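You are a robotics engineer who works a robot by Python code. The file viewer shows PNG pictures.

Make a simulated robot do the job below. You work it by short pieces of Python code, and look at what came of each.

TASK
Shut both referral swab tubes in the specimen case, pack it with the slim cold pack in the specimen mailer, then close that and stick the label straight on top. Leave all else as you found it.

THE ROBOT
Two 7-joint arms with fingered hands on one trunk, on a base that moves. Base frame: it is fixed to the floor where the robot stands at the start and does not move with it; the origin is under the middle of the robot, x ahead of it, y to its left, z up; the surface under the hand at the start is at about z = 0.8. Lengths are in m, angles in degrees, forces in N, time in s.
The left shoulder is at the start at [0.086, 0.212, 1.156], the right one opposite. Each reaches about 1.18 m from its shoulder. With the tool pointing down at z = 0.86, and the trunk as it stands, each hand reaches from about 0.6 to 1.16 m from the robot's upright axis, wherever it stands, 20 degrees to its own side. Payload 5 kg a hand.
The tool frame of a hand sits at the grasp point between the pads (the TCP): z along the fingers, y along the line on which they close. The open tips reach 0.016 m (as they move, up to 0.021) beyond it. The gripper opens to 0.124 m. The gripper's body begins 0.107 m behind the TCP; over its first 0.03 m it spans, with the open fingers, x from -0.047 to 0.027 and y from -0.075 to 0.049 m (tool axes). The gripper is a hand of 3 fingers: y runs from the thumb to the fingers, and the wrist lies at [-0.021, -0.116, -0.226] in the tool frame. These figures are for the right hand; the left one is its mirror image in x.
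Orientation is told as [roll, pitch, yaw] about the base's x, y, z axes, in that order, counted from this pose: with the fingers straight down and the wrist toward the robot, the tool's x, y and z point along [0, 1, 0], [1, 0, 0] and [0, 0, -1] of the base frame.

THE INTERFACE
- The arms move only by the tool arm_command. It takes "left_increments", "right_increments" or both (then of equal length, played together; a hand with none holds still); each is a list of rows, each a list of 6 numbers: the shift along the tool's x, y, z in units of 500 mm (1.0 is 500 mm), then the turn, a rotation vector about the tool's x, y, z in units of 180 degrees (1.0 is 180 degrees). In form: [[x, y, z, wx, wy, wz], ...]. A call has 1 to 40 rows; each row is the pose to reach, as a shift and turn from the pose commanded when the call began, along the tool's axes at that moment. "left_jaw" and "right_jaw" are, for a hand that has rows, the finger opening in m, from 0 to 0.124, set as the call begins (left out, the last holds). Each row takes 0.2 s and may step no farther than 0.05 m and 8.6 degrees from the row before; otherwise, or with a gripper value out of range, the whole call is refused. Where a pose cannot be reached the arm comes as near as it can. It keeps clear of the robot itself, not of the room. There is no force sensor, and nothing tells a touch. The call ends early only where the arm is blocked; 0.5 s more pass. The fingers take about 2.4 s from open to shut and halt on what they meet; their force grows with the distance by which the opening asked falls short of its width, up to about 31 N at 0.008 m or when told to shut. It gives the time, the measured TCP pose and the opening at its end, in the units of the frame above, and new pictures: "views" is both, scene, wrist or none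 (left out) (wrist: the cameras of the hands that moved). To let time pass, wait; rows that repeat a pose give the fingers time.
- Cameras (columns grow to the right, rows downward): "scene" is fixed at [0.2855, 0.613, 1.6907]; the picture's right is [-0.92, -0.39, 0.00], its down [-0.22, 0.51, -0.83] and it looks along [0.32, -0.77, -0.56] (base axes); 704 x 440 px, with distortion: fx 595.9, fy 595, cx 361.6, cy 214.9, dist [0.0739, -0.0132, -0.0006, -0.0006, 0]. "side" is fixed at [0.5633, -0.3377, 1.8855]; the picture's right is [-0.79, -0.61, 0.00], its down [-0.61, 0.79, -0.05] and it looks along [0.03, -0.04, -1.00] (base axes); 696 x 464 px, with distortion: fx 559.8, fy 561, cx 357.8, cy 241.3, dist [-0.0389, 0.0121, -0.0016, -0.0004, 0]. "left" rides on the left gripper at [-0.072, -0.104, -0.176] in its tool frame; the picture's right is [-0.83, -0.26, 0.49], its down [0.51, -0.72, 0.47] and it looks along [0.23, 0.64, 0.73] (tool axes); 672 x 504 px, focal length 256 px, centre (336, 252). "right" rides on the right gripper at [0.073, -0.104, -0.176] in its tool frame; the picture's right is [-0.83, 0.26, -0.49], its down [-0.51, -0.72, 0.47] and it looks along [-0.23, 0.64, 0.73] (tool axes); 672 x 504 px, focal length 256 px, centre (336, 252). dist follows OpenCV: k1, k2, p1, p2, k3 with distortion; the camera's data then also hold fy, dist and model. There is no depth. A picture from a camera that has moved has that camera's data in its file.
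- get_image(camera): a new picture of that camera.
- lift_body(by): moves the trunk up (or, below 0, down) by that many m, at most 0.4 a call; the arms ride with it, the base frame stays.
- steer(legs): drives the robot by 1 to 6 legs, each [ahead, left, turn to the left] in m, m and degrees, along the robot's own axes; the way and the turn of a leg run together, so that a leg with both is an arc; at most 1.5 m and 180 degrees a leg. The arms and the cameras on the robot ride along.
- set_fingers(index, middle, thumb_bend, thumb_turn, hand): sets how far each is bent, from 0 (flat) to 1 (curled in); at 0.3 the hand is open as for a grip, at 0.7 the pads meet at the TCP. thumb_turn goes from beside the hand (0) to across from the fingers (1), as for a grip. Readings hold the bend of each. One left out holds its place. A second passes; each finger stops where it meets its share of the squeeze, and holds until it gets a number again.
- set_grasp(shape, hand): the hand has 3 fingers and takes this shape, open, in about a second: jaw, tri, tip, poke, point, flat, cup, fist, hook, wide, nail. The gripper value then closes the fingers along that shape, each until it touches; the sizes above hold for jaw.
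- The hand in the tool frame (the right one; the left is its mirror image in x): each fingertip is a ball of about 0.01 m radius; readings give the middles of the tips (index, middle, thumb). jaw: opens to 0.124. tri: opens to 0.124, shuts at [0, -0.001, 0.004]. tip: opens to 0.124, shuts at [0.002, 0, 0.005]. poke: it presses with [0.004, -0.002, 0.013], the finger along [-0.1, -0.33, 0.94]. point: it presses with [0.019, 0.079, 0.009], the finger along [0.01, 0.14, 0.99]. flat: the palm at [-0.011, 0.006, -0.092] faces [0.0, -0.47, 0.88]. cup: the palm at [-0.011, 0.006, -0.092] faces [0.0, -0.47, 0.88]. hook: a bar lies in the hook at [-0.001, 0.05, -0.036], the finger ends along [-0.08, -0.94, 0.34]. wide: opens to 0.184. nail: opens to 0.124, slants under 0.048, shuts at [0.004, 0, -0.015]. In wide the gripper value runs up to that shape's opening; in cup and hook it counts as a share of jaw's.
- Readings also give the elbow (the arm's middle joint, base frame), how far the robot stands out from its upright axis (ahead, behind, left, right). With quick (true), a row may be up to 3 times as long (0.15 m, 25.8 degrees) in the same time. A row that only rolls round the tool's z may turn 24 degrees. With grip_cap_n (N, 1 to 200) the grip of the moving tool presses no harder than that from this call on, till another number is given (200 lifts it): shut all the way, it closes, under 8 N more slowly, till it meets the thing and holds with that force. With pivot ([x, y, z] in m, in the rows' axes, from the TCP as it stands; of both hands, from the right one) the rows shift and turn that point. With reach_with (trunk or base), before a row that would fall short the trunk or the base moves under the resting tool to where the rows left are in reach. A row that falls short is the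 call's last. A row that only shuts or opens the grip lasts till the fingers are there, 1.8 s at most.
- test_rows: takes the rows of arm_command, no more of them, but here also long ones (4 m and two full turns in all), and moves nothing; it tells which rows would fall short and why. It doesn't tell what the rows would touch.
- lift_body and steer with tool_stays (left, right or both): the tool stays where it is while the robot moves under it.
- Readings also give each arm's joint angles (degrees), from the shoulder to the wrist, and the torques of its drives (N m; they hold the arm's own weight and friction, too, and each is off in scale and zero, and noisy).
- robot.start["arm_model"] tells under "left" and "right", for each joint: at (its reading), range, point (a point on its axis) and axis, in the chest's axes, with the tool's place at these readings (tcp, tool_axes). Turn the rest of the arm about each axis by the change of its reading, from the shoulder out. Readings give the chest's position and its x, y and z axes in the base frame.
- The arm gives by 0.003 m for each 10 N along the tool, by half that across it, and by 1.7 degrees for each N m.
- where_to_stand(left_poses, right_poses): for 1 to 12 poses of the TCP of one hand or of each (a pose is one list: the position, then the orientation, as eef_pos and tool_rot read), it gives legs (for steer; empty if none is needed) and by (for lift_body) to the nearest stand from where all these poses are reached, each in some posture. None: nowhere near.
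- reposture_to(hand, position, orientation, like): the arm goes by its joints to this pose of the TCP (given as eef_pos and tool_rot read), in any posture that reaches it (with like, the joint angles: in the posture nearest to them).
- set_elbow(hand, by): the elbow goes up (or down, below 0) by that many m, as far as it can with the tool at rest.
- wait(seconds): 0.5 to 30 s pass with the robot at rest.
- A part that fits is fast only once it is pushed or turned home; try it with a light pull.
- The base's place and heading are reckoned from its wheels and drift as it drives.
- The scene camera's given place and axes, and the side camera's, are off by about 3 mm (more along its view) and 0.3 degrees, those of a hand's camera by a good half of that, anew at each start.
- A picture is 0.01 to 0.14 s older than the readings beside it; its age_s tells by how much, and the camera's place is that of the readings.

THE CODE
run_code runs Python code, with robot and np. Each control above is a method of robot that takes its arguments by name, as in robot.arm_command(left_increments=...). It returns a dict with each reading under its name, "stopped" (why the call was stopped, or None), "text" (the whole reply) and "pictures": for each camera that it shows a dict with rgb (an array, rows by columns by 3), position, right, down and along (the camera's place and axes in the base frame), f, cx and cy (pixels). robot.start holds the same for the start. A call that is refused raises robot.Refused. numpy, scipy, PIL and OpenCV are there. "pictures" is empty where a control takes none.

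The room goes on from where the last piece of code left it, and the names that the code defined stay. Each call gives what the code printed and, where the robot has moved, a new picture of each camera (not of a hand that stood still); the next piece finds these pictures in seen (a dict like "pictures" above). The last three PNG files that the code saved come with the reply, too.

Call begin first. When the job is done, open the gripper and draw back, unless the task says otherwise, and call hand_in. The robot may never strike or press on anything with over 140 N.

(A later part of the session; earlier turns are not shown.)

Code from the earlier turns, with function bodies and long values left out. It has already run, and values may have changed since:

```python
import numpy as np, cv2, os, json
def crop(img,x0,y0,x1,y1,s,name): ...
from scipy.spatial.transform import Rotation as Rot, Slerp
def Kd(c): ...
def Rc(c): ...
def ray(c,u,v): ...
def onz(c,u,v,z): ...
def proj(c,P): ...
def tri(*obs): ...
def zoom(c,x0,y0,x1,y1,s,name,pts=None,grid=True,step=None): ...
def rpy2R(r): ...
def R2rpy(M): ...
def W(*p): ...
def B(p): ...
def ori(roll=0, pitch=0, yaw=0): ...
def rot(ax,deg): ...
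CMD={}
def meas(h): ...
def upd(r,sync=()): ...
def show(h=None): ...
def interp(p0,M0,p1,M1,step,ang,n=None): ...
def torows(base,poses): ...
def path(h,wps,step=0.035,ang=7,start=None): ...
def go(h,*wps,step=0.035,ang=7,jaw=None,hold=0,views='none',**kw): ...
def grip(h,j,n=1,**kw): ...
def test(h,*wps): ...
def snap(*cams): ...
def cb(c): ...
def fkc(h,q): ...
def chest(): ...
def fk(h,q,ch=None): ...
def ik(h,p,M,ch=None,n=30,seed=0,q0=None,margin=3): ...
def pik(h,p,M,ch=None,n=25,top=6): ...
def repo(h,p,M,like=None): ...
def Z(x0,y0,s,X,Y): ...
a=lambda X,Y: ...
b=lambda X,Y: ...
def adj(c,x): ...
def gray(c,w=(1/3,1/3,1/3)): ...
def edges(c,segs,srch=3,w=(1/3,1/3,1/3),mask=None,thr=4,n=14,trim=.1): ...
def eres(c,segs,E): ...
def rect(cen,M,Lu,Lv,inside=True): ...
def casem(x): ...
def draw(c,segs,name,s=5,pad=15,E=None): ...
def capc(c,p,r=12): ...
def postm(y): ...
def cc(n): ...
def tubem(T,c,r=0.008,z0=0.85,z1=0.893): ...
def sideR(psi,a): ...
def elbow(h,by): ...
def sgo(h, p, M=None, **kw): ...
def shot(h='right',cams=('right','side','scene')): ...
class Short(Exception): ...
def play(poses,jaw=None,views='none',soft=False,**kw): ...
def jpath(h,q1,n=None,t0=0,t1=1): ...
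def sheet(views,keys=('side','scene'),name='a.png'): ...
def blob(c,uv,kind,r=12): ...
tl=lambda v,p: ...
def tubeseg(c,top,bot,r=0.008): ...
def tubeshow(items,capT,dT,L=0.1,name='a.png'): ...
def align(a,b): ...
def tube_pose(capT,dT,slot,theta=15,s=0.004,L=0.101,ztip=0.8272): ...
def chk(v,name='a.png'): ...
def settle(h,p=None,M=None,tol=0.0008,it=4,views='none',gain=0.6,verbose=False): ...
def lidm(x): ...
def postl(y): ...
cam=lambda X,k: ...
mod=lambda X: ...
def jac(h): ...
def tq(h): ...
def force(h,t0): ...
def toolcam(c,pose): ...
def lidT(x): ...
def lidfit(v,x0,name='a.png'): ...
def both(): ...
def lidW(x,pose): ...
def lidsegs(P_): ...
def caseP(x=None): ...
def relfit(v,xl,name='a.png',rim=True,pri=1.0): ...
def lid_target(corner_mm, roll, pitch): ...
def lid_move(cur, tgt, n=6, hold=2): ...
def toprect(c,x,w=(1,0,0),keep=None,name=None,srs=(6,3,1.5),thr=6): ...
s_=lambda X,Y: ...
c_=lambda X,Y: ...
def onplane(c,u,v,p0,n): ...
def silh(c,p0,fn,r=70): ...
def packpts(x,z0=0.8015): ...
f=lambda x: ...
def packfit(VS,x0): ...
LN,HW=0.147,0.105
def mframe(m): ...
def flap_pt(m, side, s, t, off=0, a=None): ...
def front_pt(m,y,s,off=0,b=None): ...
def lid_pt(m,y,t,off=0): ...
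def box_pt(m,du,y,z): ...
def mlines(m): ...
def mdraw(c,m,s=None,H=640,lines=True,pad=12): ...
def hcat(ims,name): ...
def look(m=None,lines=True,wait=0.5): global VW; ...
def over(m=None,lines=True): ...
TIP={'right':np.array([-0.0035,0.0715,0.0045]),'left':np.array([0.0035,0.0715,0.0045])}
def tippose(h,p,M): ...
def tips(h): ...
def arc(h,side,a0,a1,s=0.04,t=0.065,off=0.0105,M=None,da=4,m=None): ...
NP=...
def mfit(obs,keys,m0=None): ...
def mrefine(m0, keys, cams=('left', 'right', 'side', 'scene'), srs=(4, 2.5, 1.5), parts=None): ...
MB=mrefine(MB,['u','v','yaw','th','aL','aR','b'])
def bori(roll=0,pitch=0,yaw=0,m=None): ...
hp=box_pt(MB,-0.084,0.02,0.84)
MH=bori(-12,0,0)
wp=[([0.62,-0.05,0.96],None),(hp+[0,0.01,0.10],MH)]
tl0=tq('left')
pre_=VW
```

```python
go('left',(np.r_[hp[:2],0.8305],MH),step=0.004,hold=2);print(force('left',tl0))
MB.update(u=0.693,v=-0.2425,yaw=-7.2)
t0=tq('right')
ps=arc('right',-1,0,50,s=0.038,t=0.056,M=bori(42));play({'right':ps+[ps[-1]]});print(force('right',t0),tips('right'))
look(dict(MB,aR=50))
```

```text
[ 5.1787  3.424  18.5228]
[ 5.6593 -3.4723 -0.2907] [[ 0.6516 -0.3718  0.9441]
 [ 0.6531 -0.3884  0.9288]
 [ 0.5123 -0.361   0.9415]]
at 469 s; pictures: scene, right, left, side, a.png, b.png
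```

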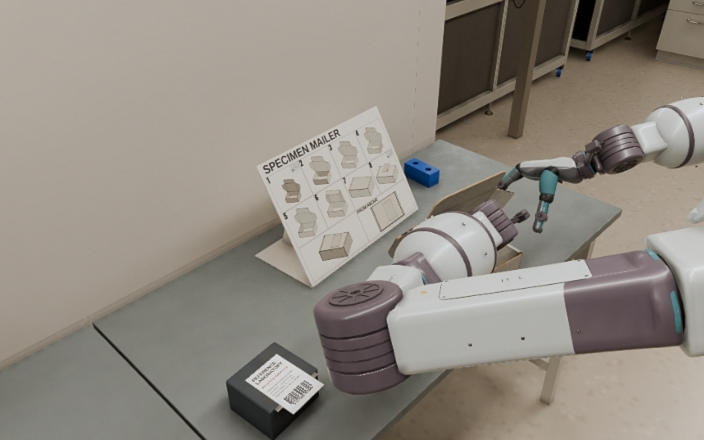

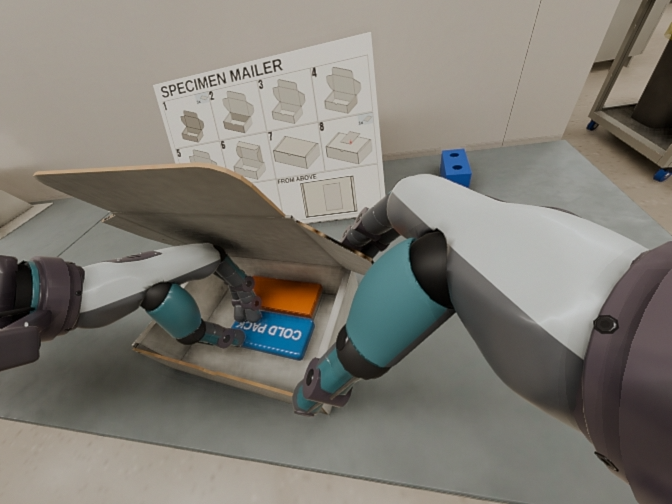

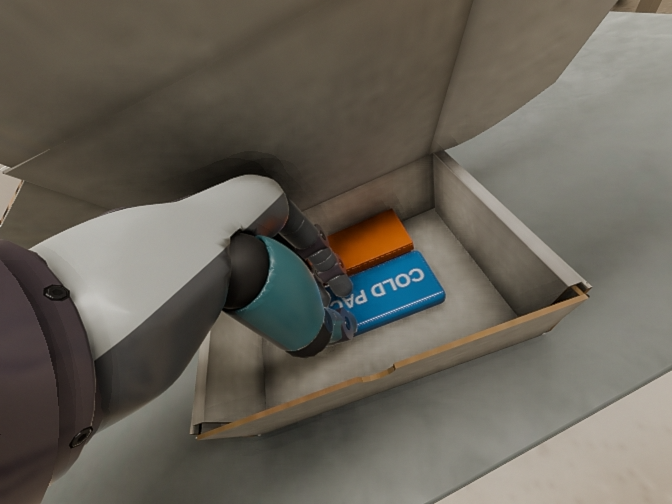

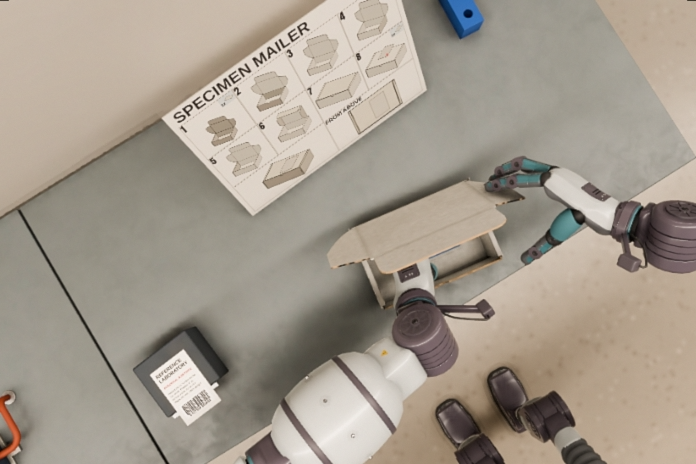

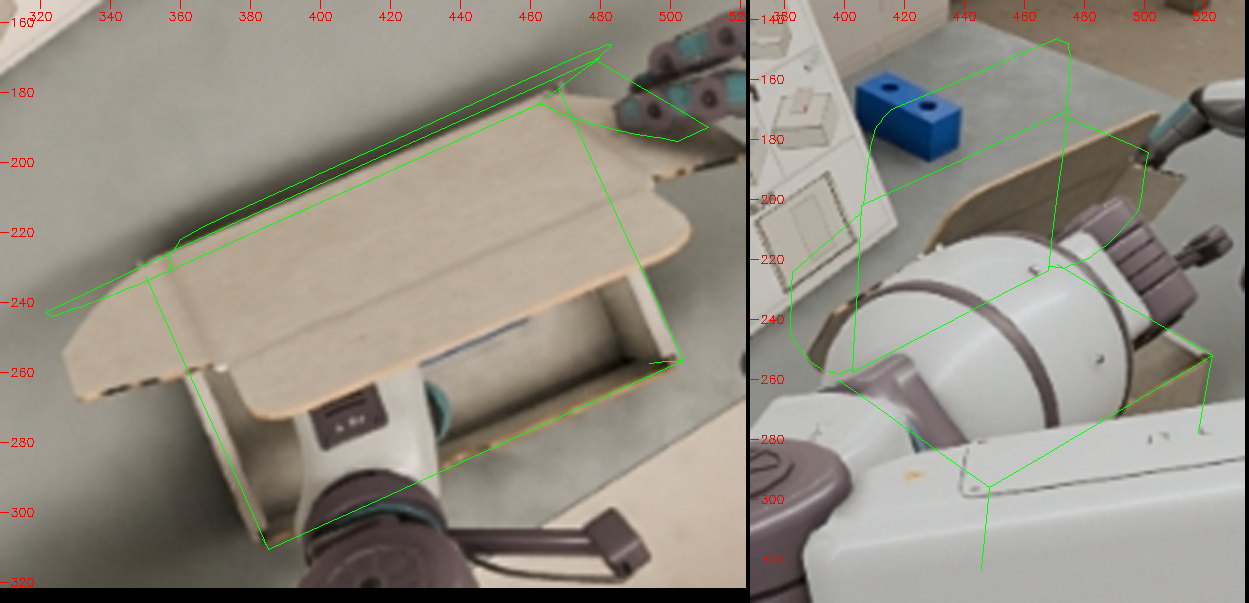

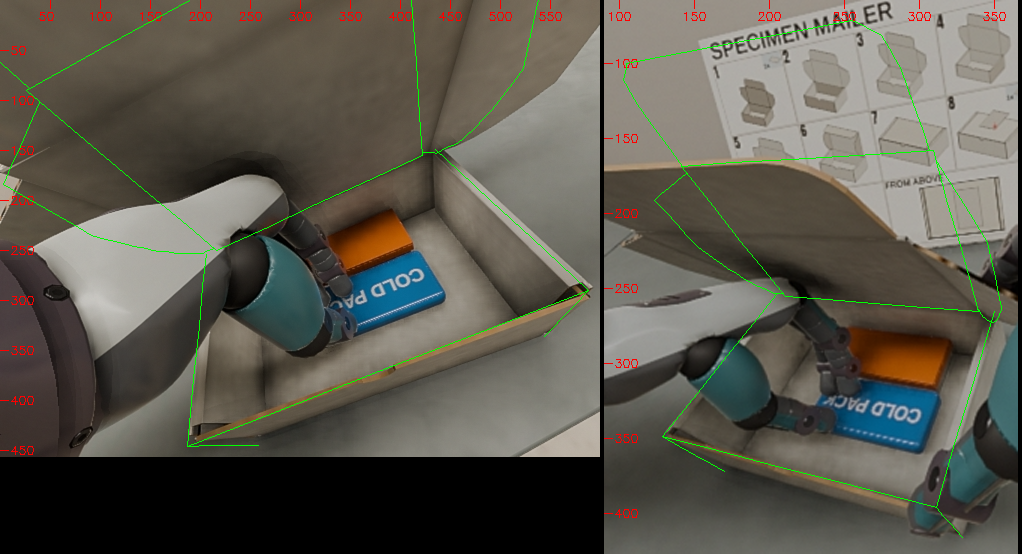

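```python
m1=mfit([('side','tL',331.5,267.5),('side','tR',524,197),('side','lL',371,258.5),('side','lR',495,204.5),('side','bL',326.5,255),('side','fL',381,272),('side','fR',505,222)],['th','aL','aR','b'],dict(MB,th=28,aR=10))
go('right',tippose('right',flap_pt(MB,-1,0.038,0.056,0.016,0),bori(42)),step=0.008,hold=2)
look(m1)
```

```text
{'u': 0.693, 'v': -0.2425, 'yaw': -7.2, 'th': 23.3224, 'aL': -4.2838, 'aR': 20.9447, 'b': 3.2303} [ 1. -1. -1. -0.  1.  1. -2. -0.  2.  0.  7.  1. -2. -1.]
at 477 s; pictures: scene, right, left, side, a.png, b.png
```

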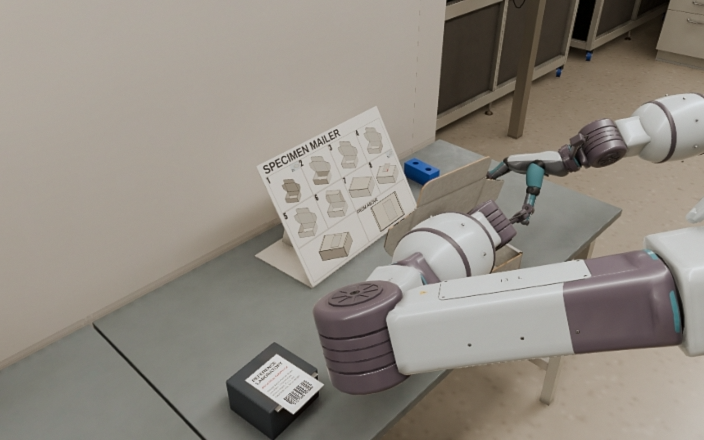

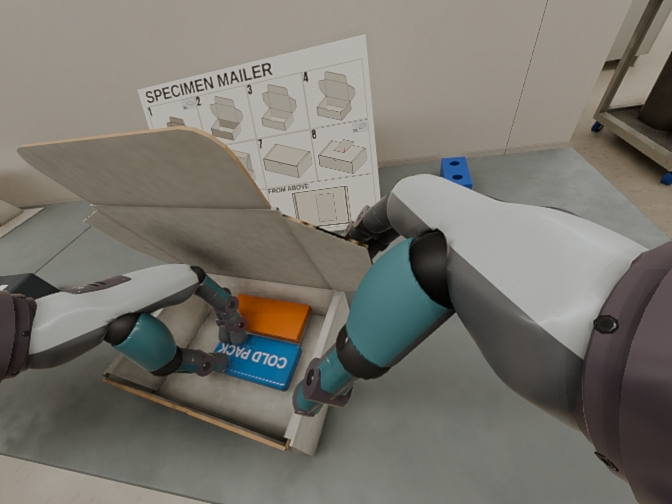

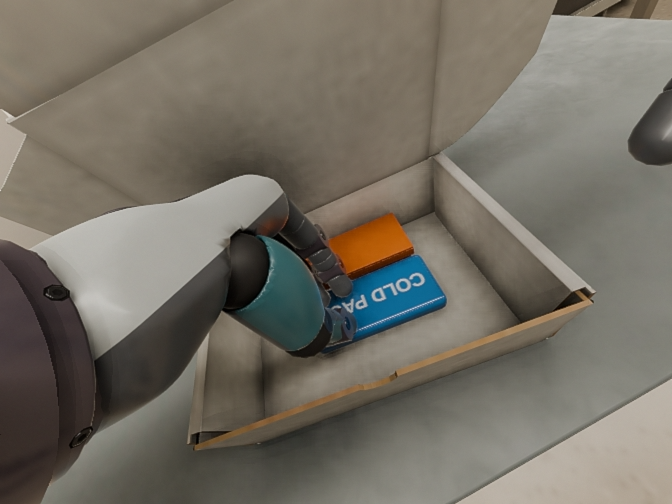

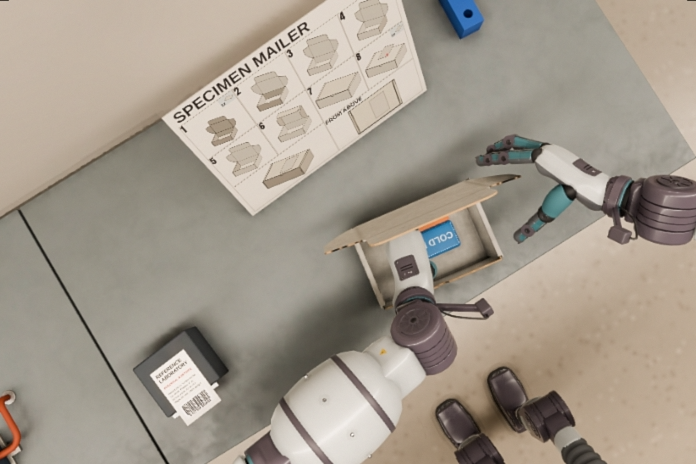

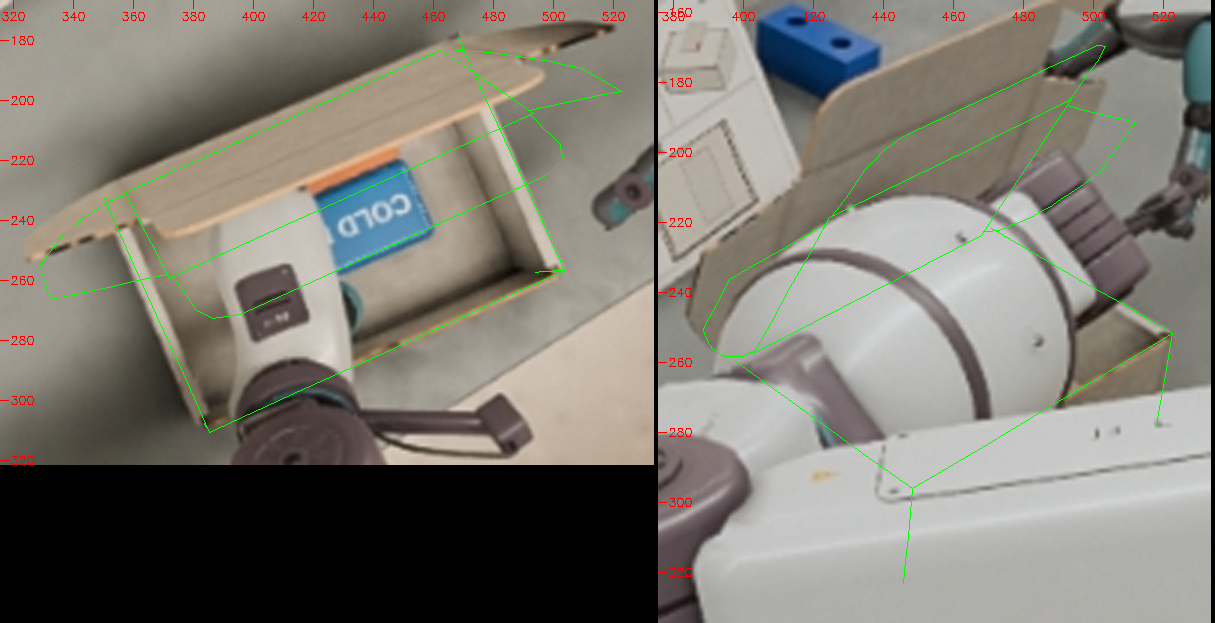

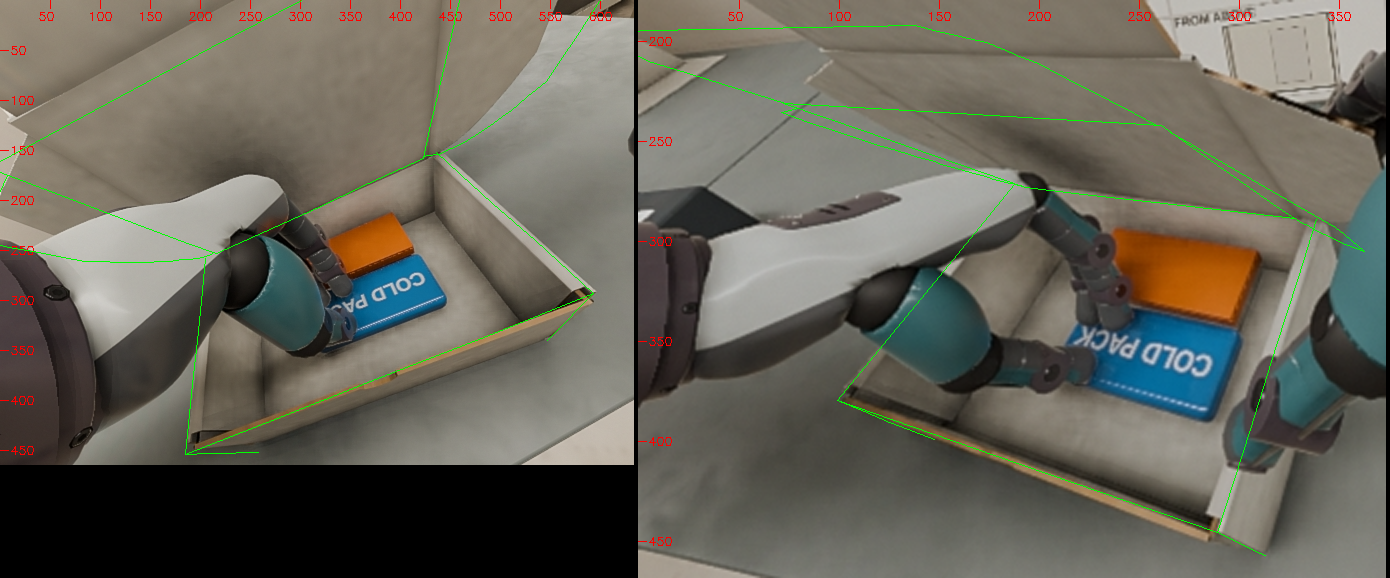

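```python
m2=mfit([('side','tL',324.5,253),('side','tR',519,176),('side','lL',364,240.5),('side','lR',487,184.5),('right','lR',279,209),('right','lL',95,210),('right','tR',367,244),('left','lL',8,112)],['th','aL','aR'],dict(MB,th=12,aR=5))
```

```text
{'u': 0.693, 'v': -0.2425, 'yaw': -7.2, 'th': 9.892, 'aL': -1.9769, 'aR': 12.2513, 'b': 0} [ 1. -0. -1.  0. -1. -1. -1. -0. -3. -7. -1. -8. -7. -1. -6.  2.]
at 477 s; pictures: none, as the robot has not moved
```

```python
def pivot(h,pt_tool,D,n=8,hold=1,shift=(0,0,0)):
    p0,M0_=CMD[h];pv=p0+M0_@np.array(pt_tool);rv=Rot.from_matrix(D).as_rotvec();ps=[]
    for k in range(1,n+1):
        Dk=Rot.from_rotvec(rv*k/n).as_matrix();ps.append((pv+Dk@(p0-pv)+np.array(shift)*k/n,Dk@M0_))
    return ps+[ps[-1]]*hold
ev=mframe(MB)[3]
play({'left':pivot('left',[0.004,0.014,0.005],rot(ev,13))});show('left')
MB.update(th=6,aR=10,aL=0)
go('right',tippose('right',flap_pt(MB,-1,0.04,0.08,0.016,5),bori(42)),step=0.008,hold=1)
t0=tq('right')
ps=arc('right',-1,8,70,s=0.04,t=0.08,M=bori(42));play({'right':ps+[ps[-1]]});print(force('right',t0),tips('right'),force('left',tl0))
look(dict(MB,aR=70))
```

```text
left p [ 0.6176 -0.2167  0.8441] rpy [-11.6  11.3  -7.2] err [ 2.9 -2.6 10.6] open 0.0122 q [98.0, 40.2, -97.8, 116.0, 47.5, -63.4, 83.7] elb [0.43 0.27 1.17]
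[ 4.9249 -4.1315  0.5149] [[ 0.6256 -0.3571  0.9617]
 [ 0.635  -0.3764  0.9464]
 [ 0.4942 -0.3487  0.9586]] [-2.8495  3.4077 21.2505]
at 490 s; pictures: scene, right, left, side, a.png, b.png
```

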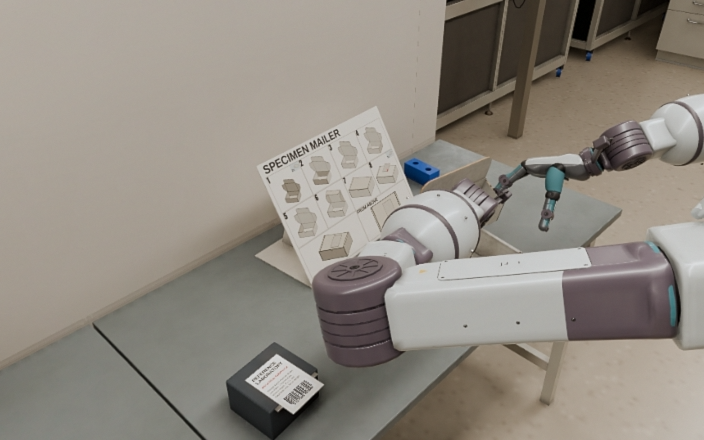

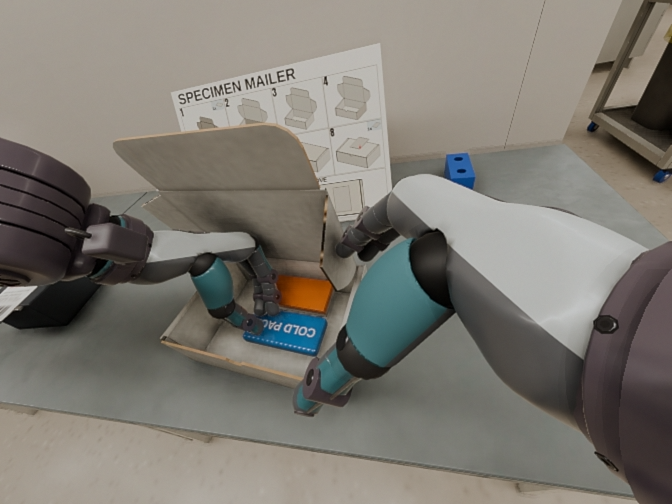

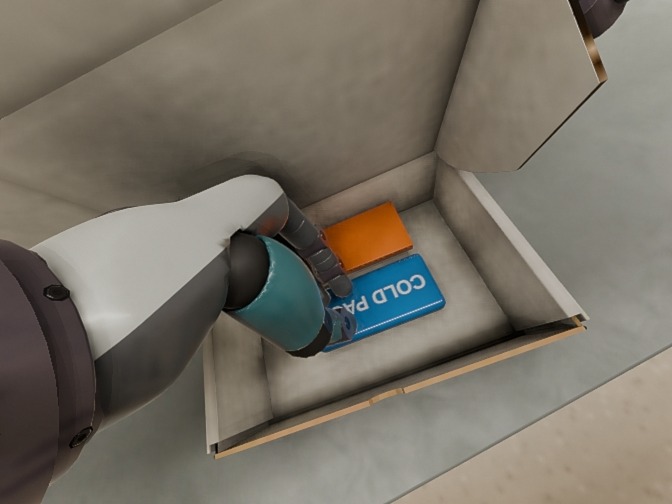

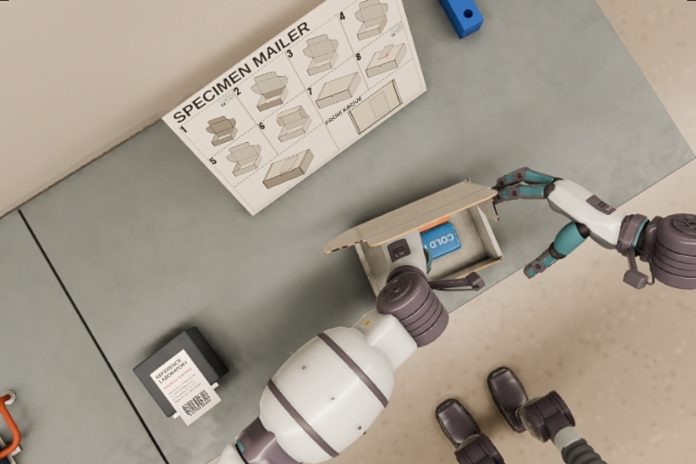

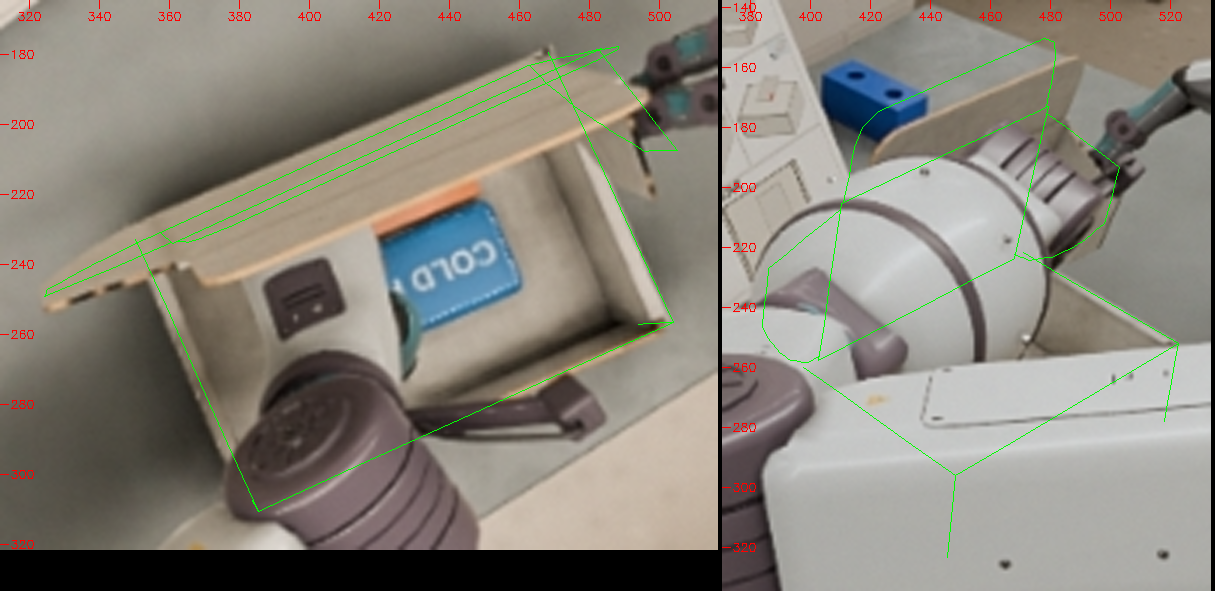

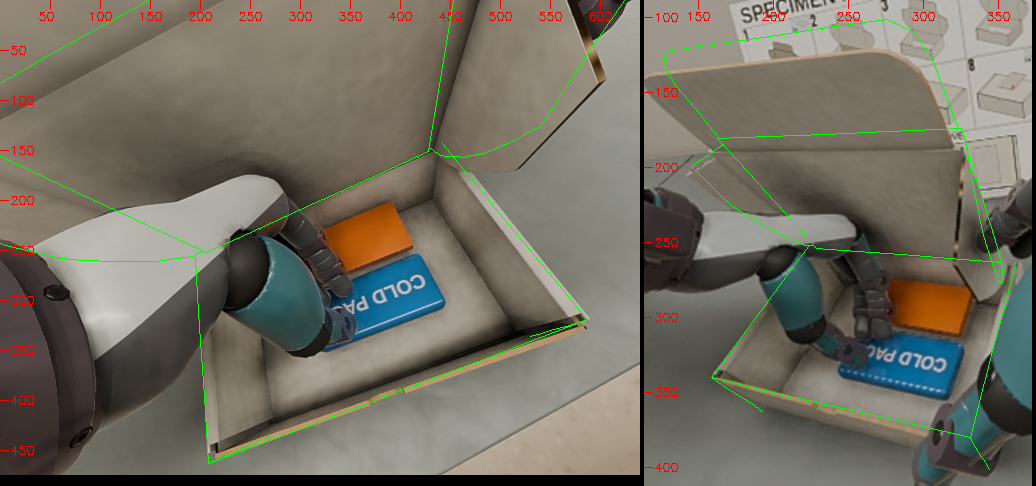

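```python
m2=mfit([('side','tL',324.5,252.5),('side','tR',498.5,220.5),('side','lL',363.5,240),('right','lR',325,190),('right','lL',156,190),('right','tR',322,266),('left','tR',605,80),('left','bR',519,168)],['th','aL','aR'],dict(MB,th=11,aR=85))
MB.update(th=m2['th'])
a0=m2['aR']
ps=arc('right',-1,a0,120,s=0.04,t=0.08,M=bori(42));ps=path('right',[ps[0]],step=0.004)+ps;play({'right':ps+[ps[-1]]});print(force('right',t0),tips('right'))
look(dict(MB,aR=120));V1=VW
ps=arc('right',-1,120,75,s=0.04,t=0.08,M=bori(42),da=6);play({'right':ps+[ps[-1]]})
look(dict(MB,aR=105))
hcat([zoom(q['side'],410,165,530,270,6,None) for q in(V1,VW)],'c.png')
```

```text
{'u': 0.693, 'v': -0.2425, 'yaw': -7.2, 'th': 13.8384, 'aL': -9.8052, 'aR': 83.199, 'b': 0} [ 2. -0.  2.  1.  2.  6. -5. -1. -3.  3. -1. -0. -0. -0. -0. -1.]
[ 3.0552 -0.3194 -0.9121] [[ 0.6133 -0.3203  0.9528]
 [ 0.6234 -0.3395  0.9383]
 [ 0.4824 -0.313   0.9505]]
at 506 s; pictures: scene, right, side, a.png, b.png, c.png
```

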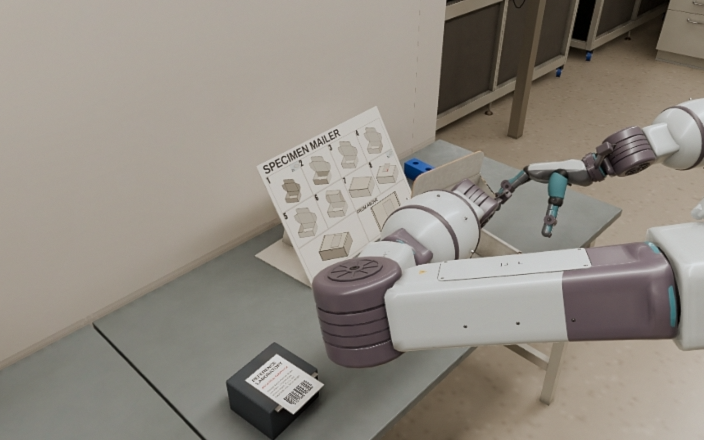

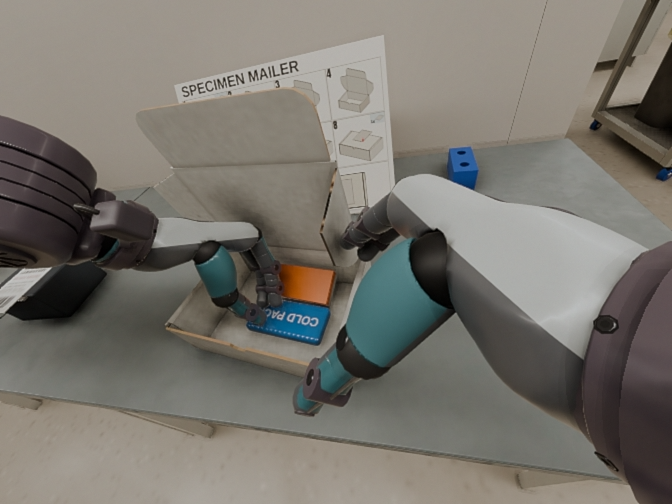

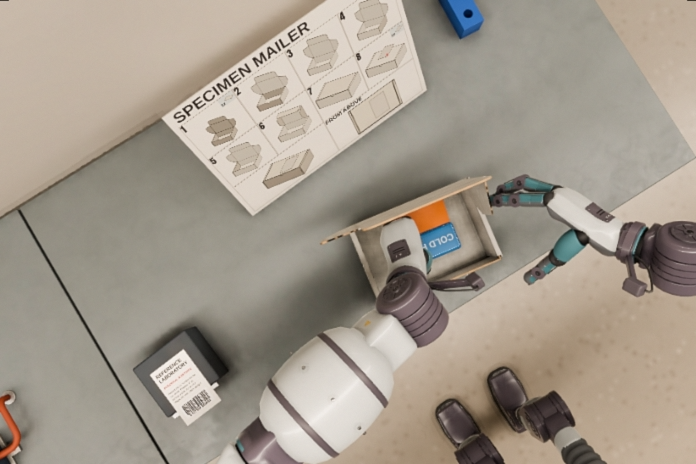

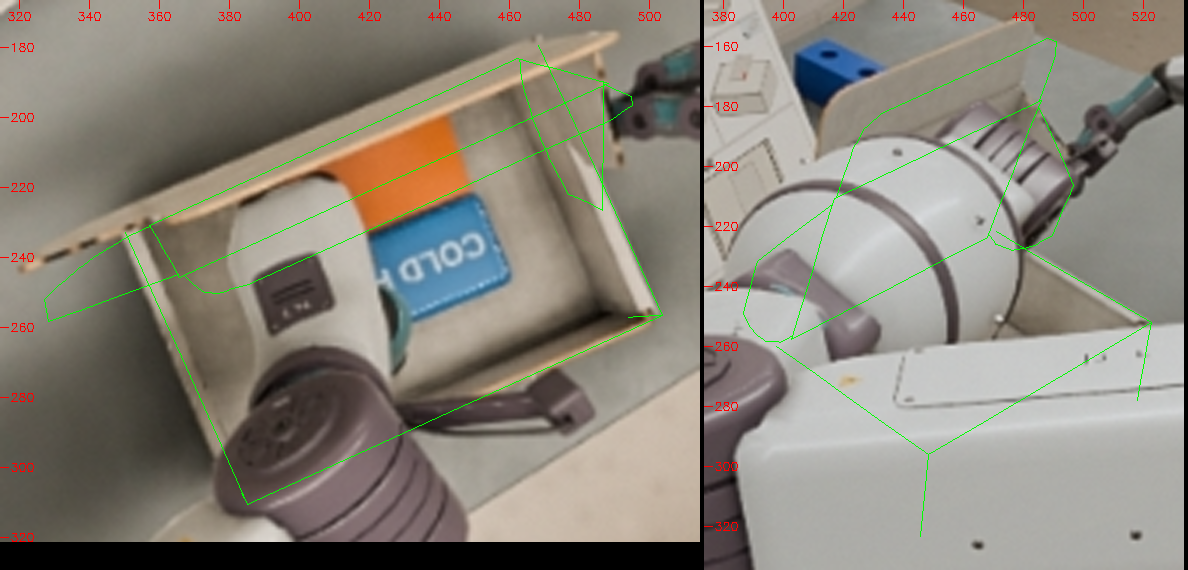

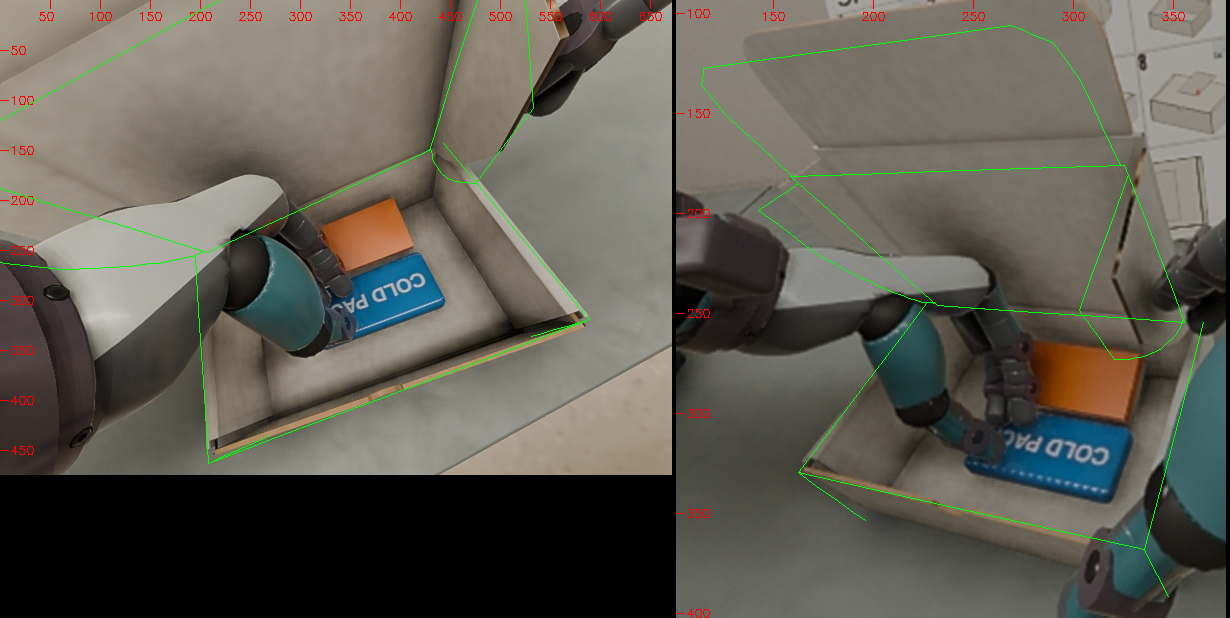

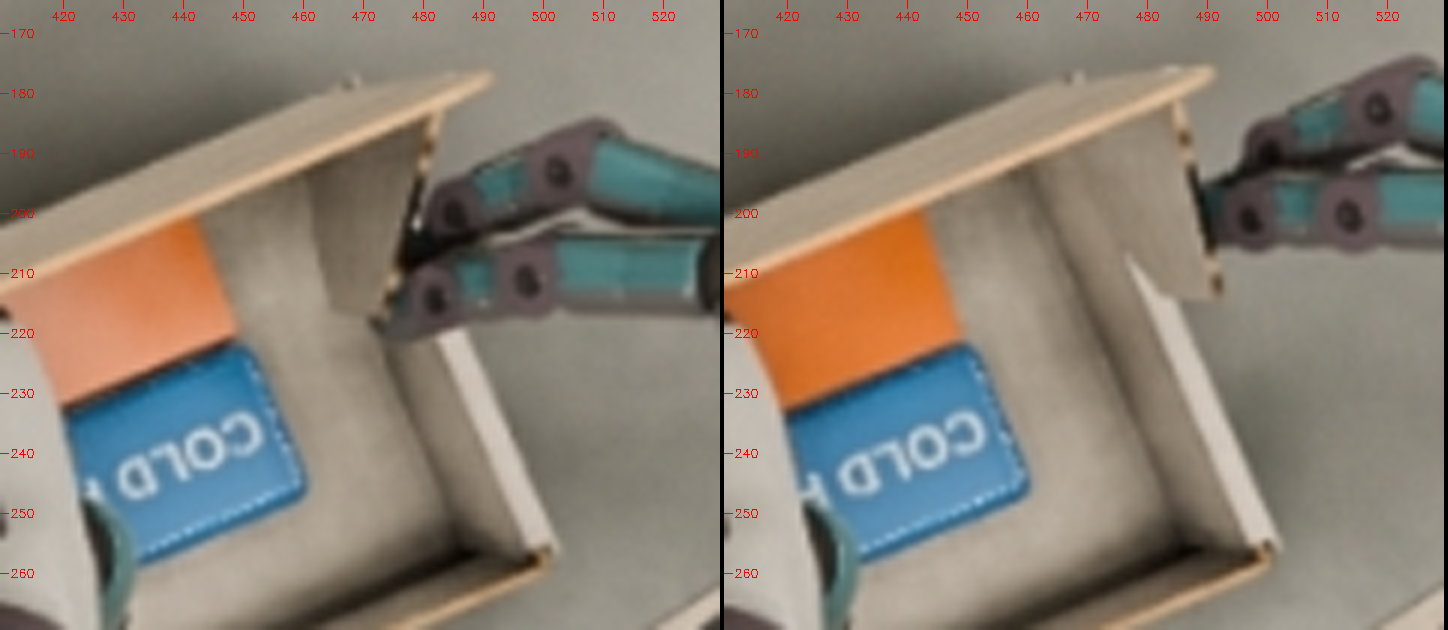

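```python
m2=mfit([('side','tL',321,243.5),('side','tR',492,213.5),('side','lL',355.5,230),('right','lR',334,161),('right','lL',168,168),('right','tR',321,234),('right','bR',335,266),('left','tR',566,35),('left','bR',500,152)],['th','aL','aR'],dict(MB,th=5,aR=85))
MB.update(th=m2['th']+1)
ps=arc('right',-1,m2['aR']-4,130,s=0.038,t=0.08,M=bori(42));ps=path('right',[ps[0]],step=0.004)+ps;play({'right':ps+[ps[-1]]*3});print(force('right',t0),tips('right'))
look(dict(MB,aR=130));V1=VW
ps=arc('right',-1,130,65,s=0.038,t=0.08,M=bori(42),da=6);play({'right':ps+[ps[-1]]})
look(dict(MB,aR=100),wait=2)
hcat([zoom(q['side'],410,165,530,270,6,None) for q in(V1,VW)],'c.png')
```

```text
{'u': 0.693, 'v': -0.2425, 'yaw': -7.2, 'th': 6.2029, 'aL': -9.7681, 'aR': 91.6804, 'b': 0} [ 1. -0.  1.  2.  5.  4. -3.  1. -0.  3. -2. -2. -2. -1. -0. -0.  1. -0.]
[ 0.8073 -1.7655  0.4406] [[ 0.6276 -0.3155  0.9595]
 [ 0.6371 -0.3347  0.9448]
 [ 0.4961 -0.3083  0.957 ]]
at 524 s; pictures: scene, right, side, a.png, b.png, c.png
```

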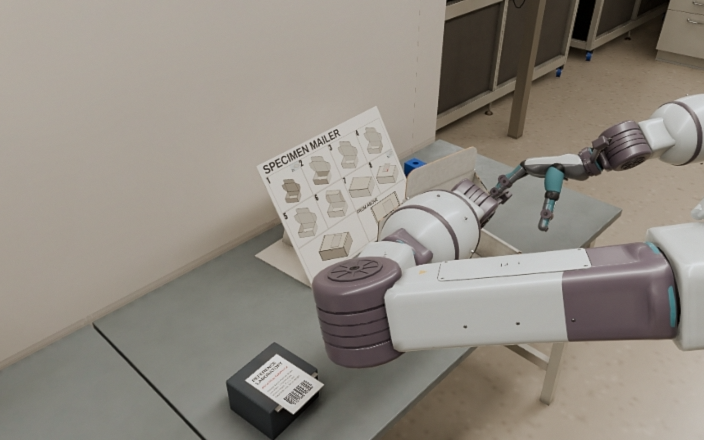

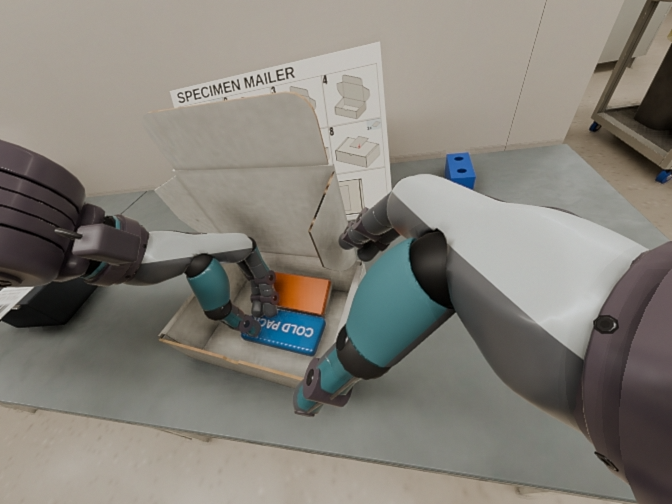

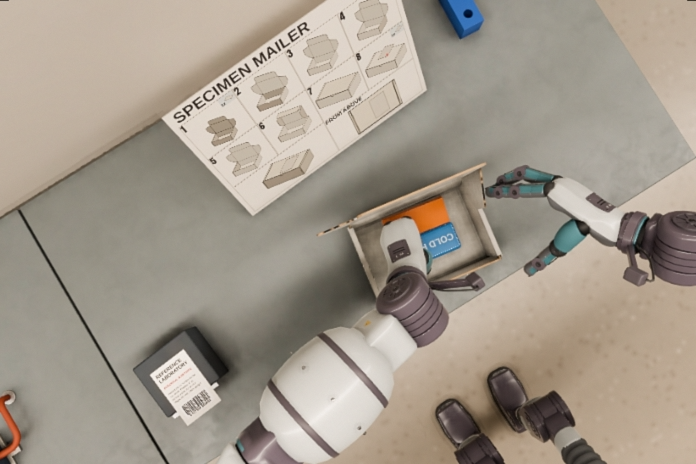

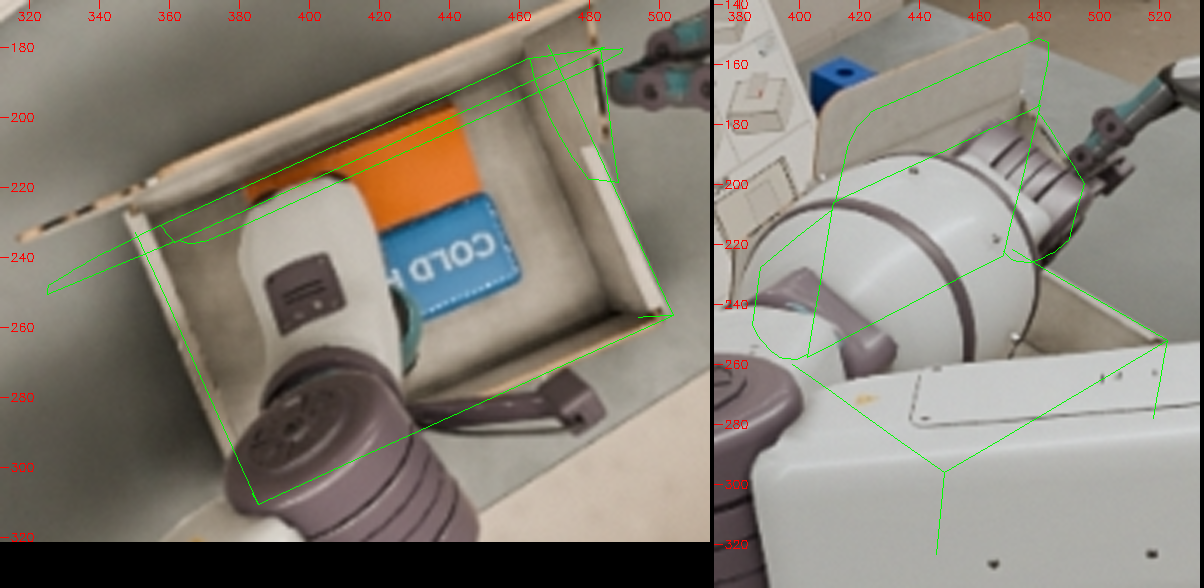

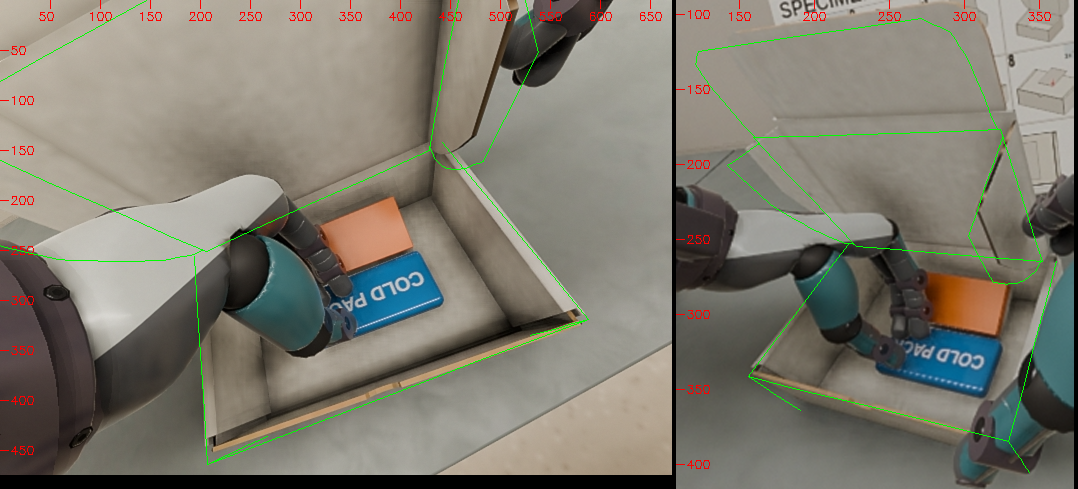

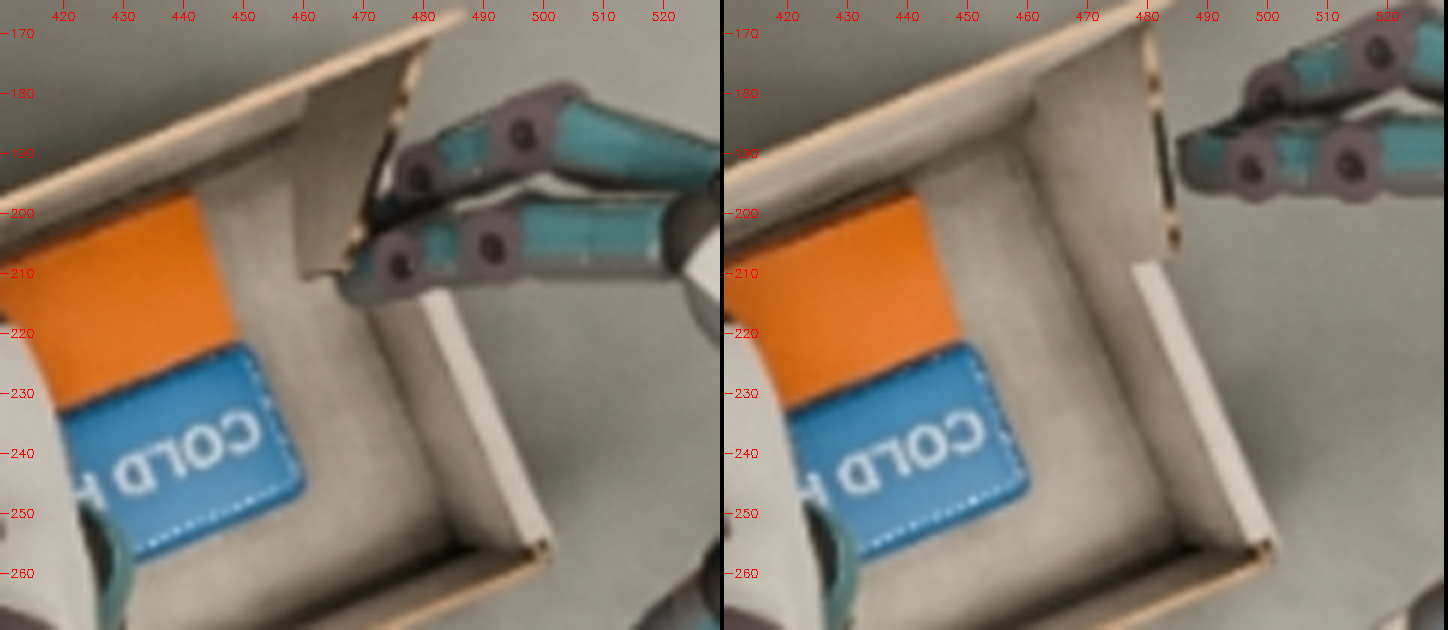

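```python
print(MB)
show('left'); show('right')
look(MB)
```

```text
{'u': 0.693, 'v': -0.2425, 'yaw': -7.2, 'th': 7.202935477388221, 'aL': 0, 'aR': 10, 'b': 0}
left p [ 0.6153 -0.2156  0.8424] rpy [-11.6  11.7  -6.9] err [ 0.7 -1.5  8.9] open 0.0121 q [98.0, 40.2, -97.7, 116.0, 47.8, -63.5, 83.8] elb [0.43 0.28 1.17]
right p [ 0.5684 -0.3616  0.9585] rpy [42.2  0.1 -7.1] err [-0.5 -1.8 -1.1] open 0.1179 q [66.7, 73.1, -65.0, 135.7, 32.6, -39.4, 100.3] elb [ 0.19 -0.88  1.16]
at 529 s; pictures: scene, side, a.png, b.png
```

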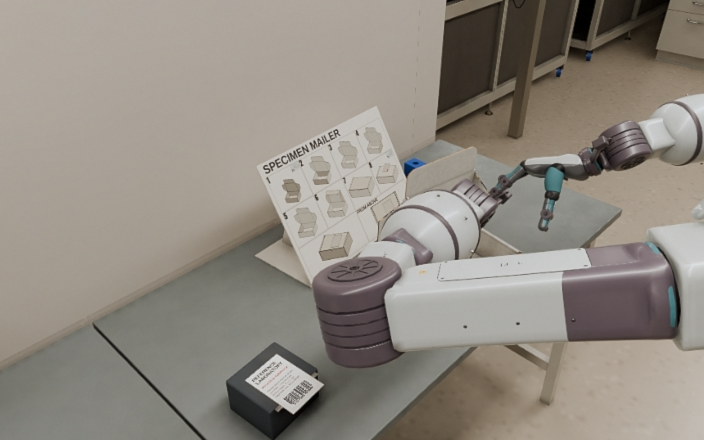

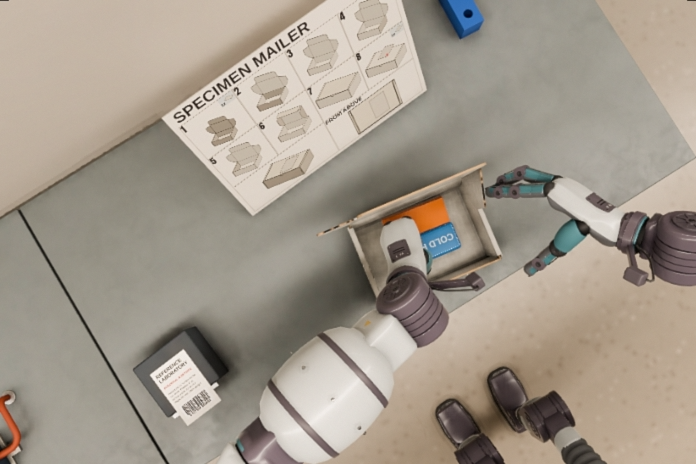

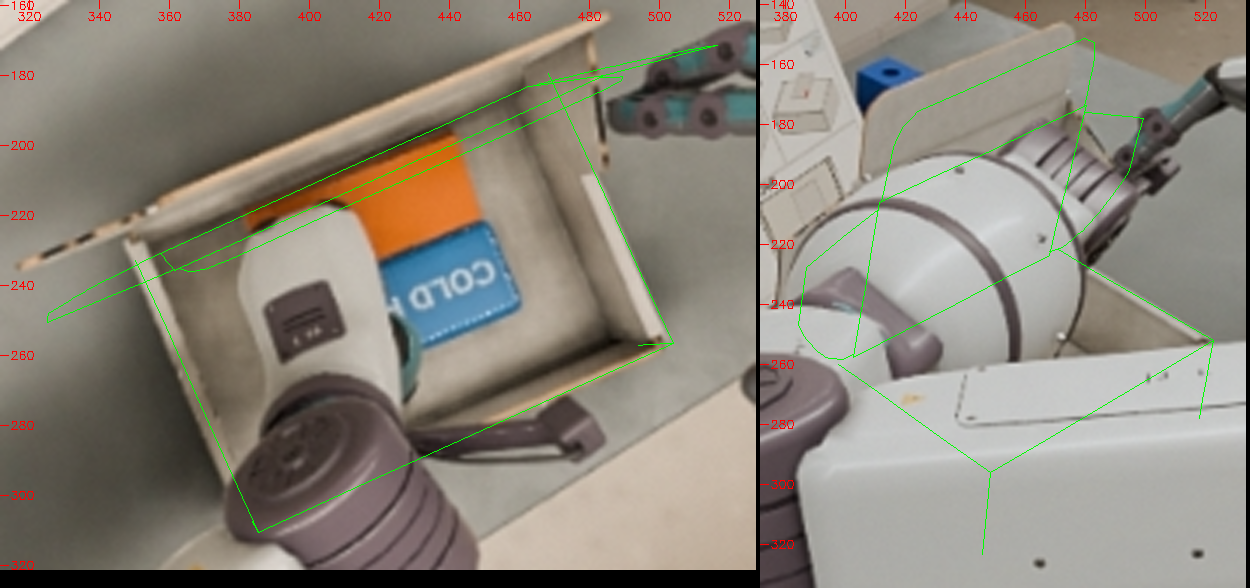

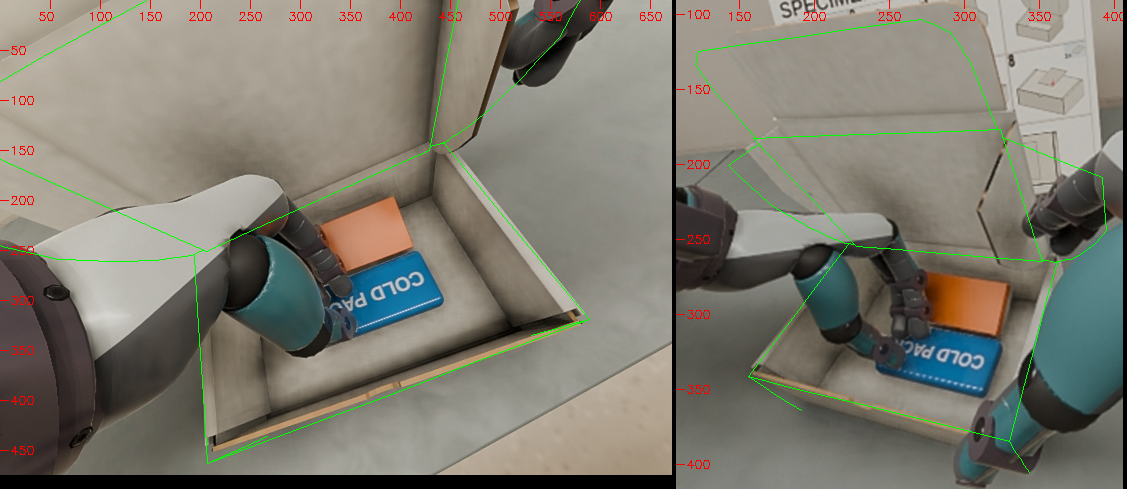

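```python
print(TIP,HW,LN)
for k in NP: print(k, NP[k](dict(MB,u=0,v=0,yaw=0,th=0,aL=0,aR=0,b=0)).round(4))
MB.update(th=-1,aR=103)
over(MB)
```

```text
{'right': array([-0.003 ,  0.0686,  0.0053]), 'left': array([0.0038, 0.0716, 0.0047])} 0.105 0.147
FL [-0.152  0.118  0.877]
FR [-0.152 -0.118  0.877]
RL [0.002 0.118 0.877]
RR [ 0.002 -0.118  0.877]
tL [0.     0.1675 0.996 ]
tR [ 0.     -0.1675  0.996 ]
bL [0.     0.1675 0.943 ]
bR [ 0.     -0.1675  0.943 ]
lL [0.    0.105 1.025]
lR [ 0.    -0.105  1.025]
fL [0.    0.093 1.088]
fR [ 0.    -0.093  1.088]
at 529 s; pictures: a.png, b.png
```

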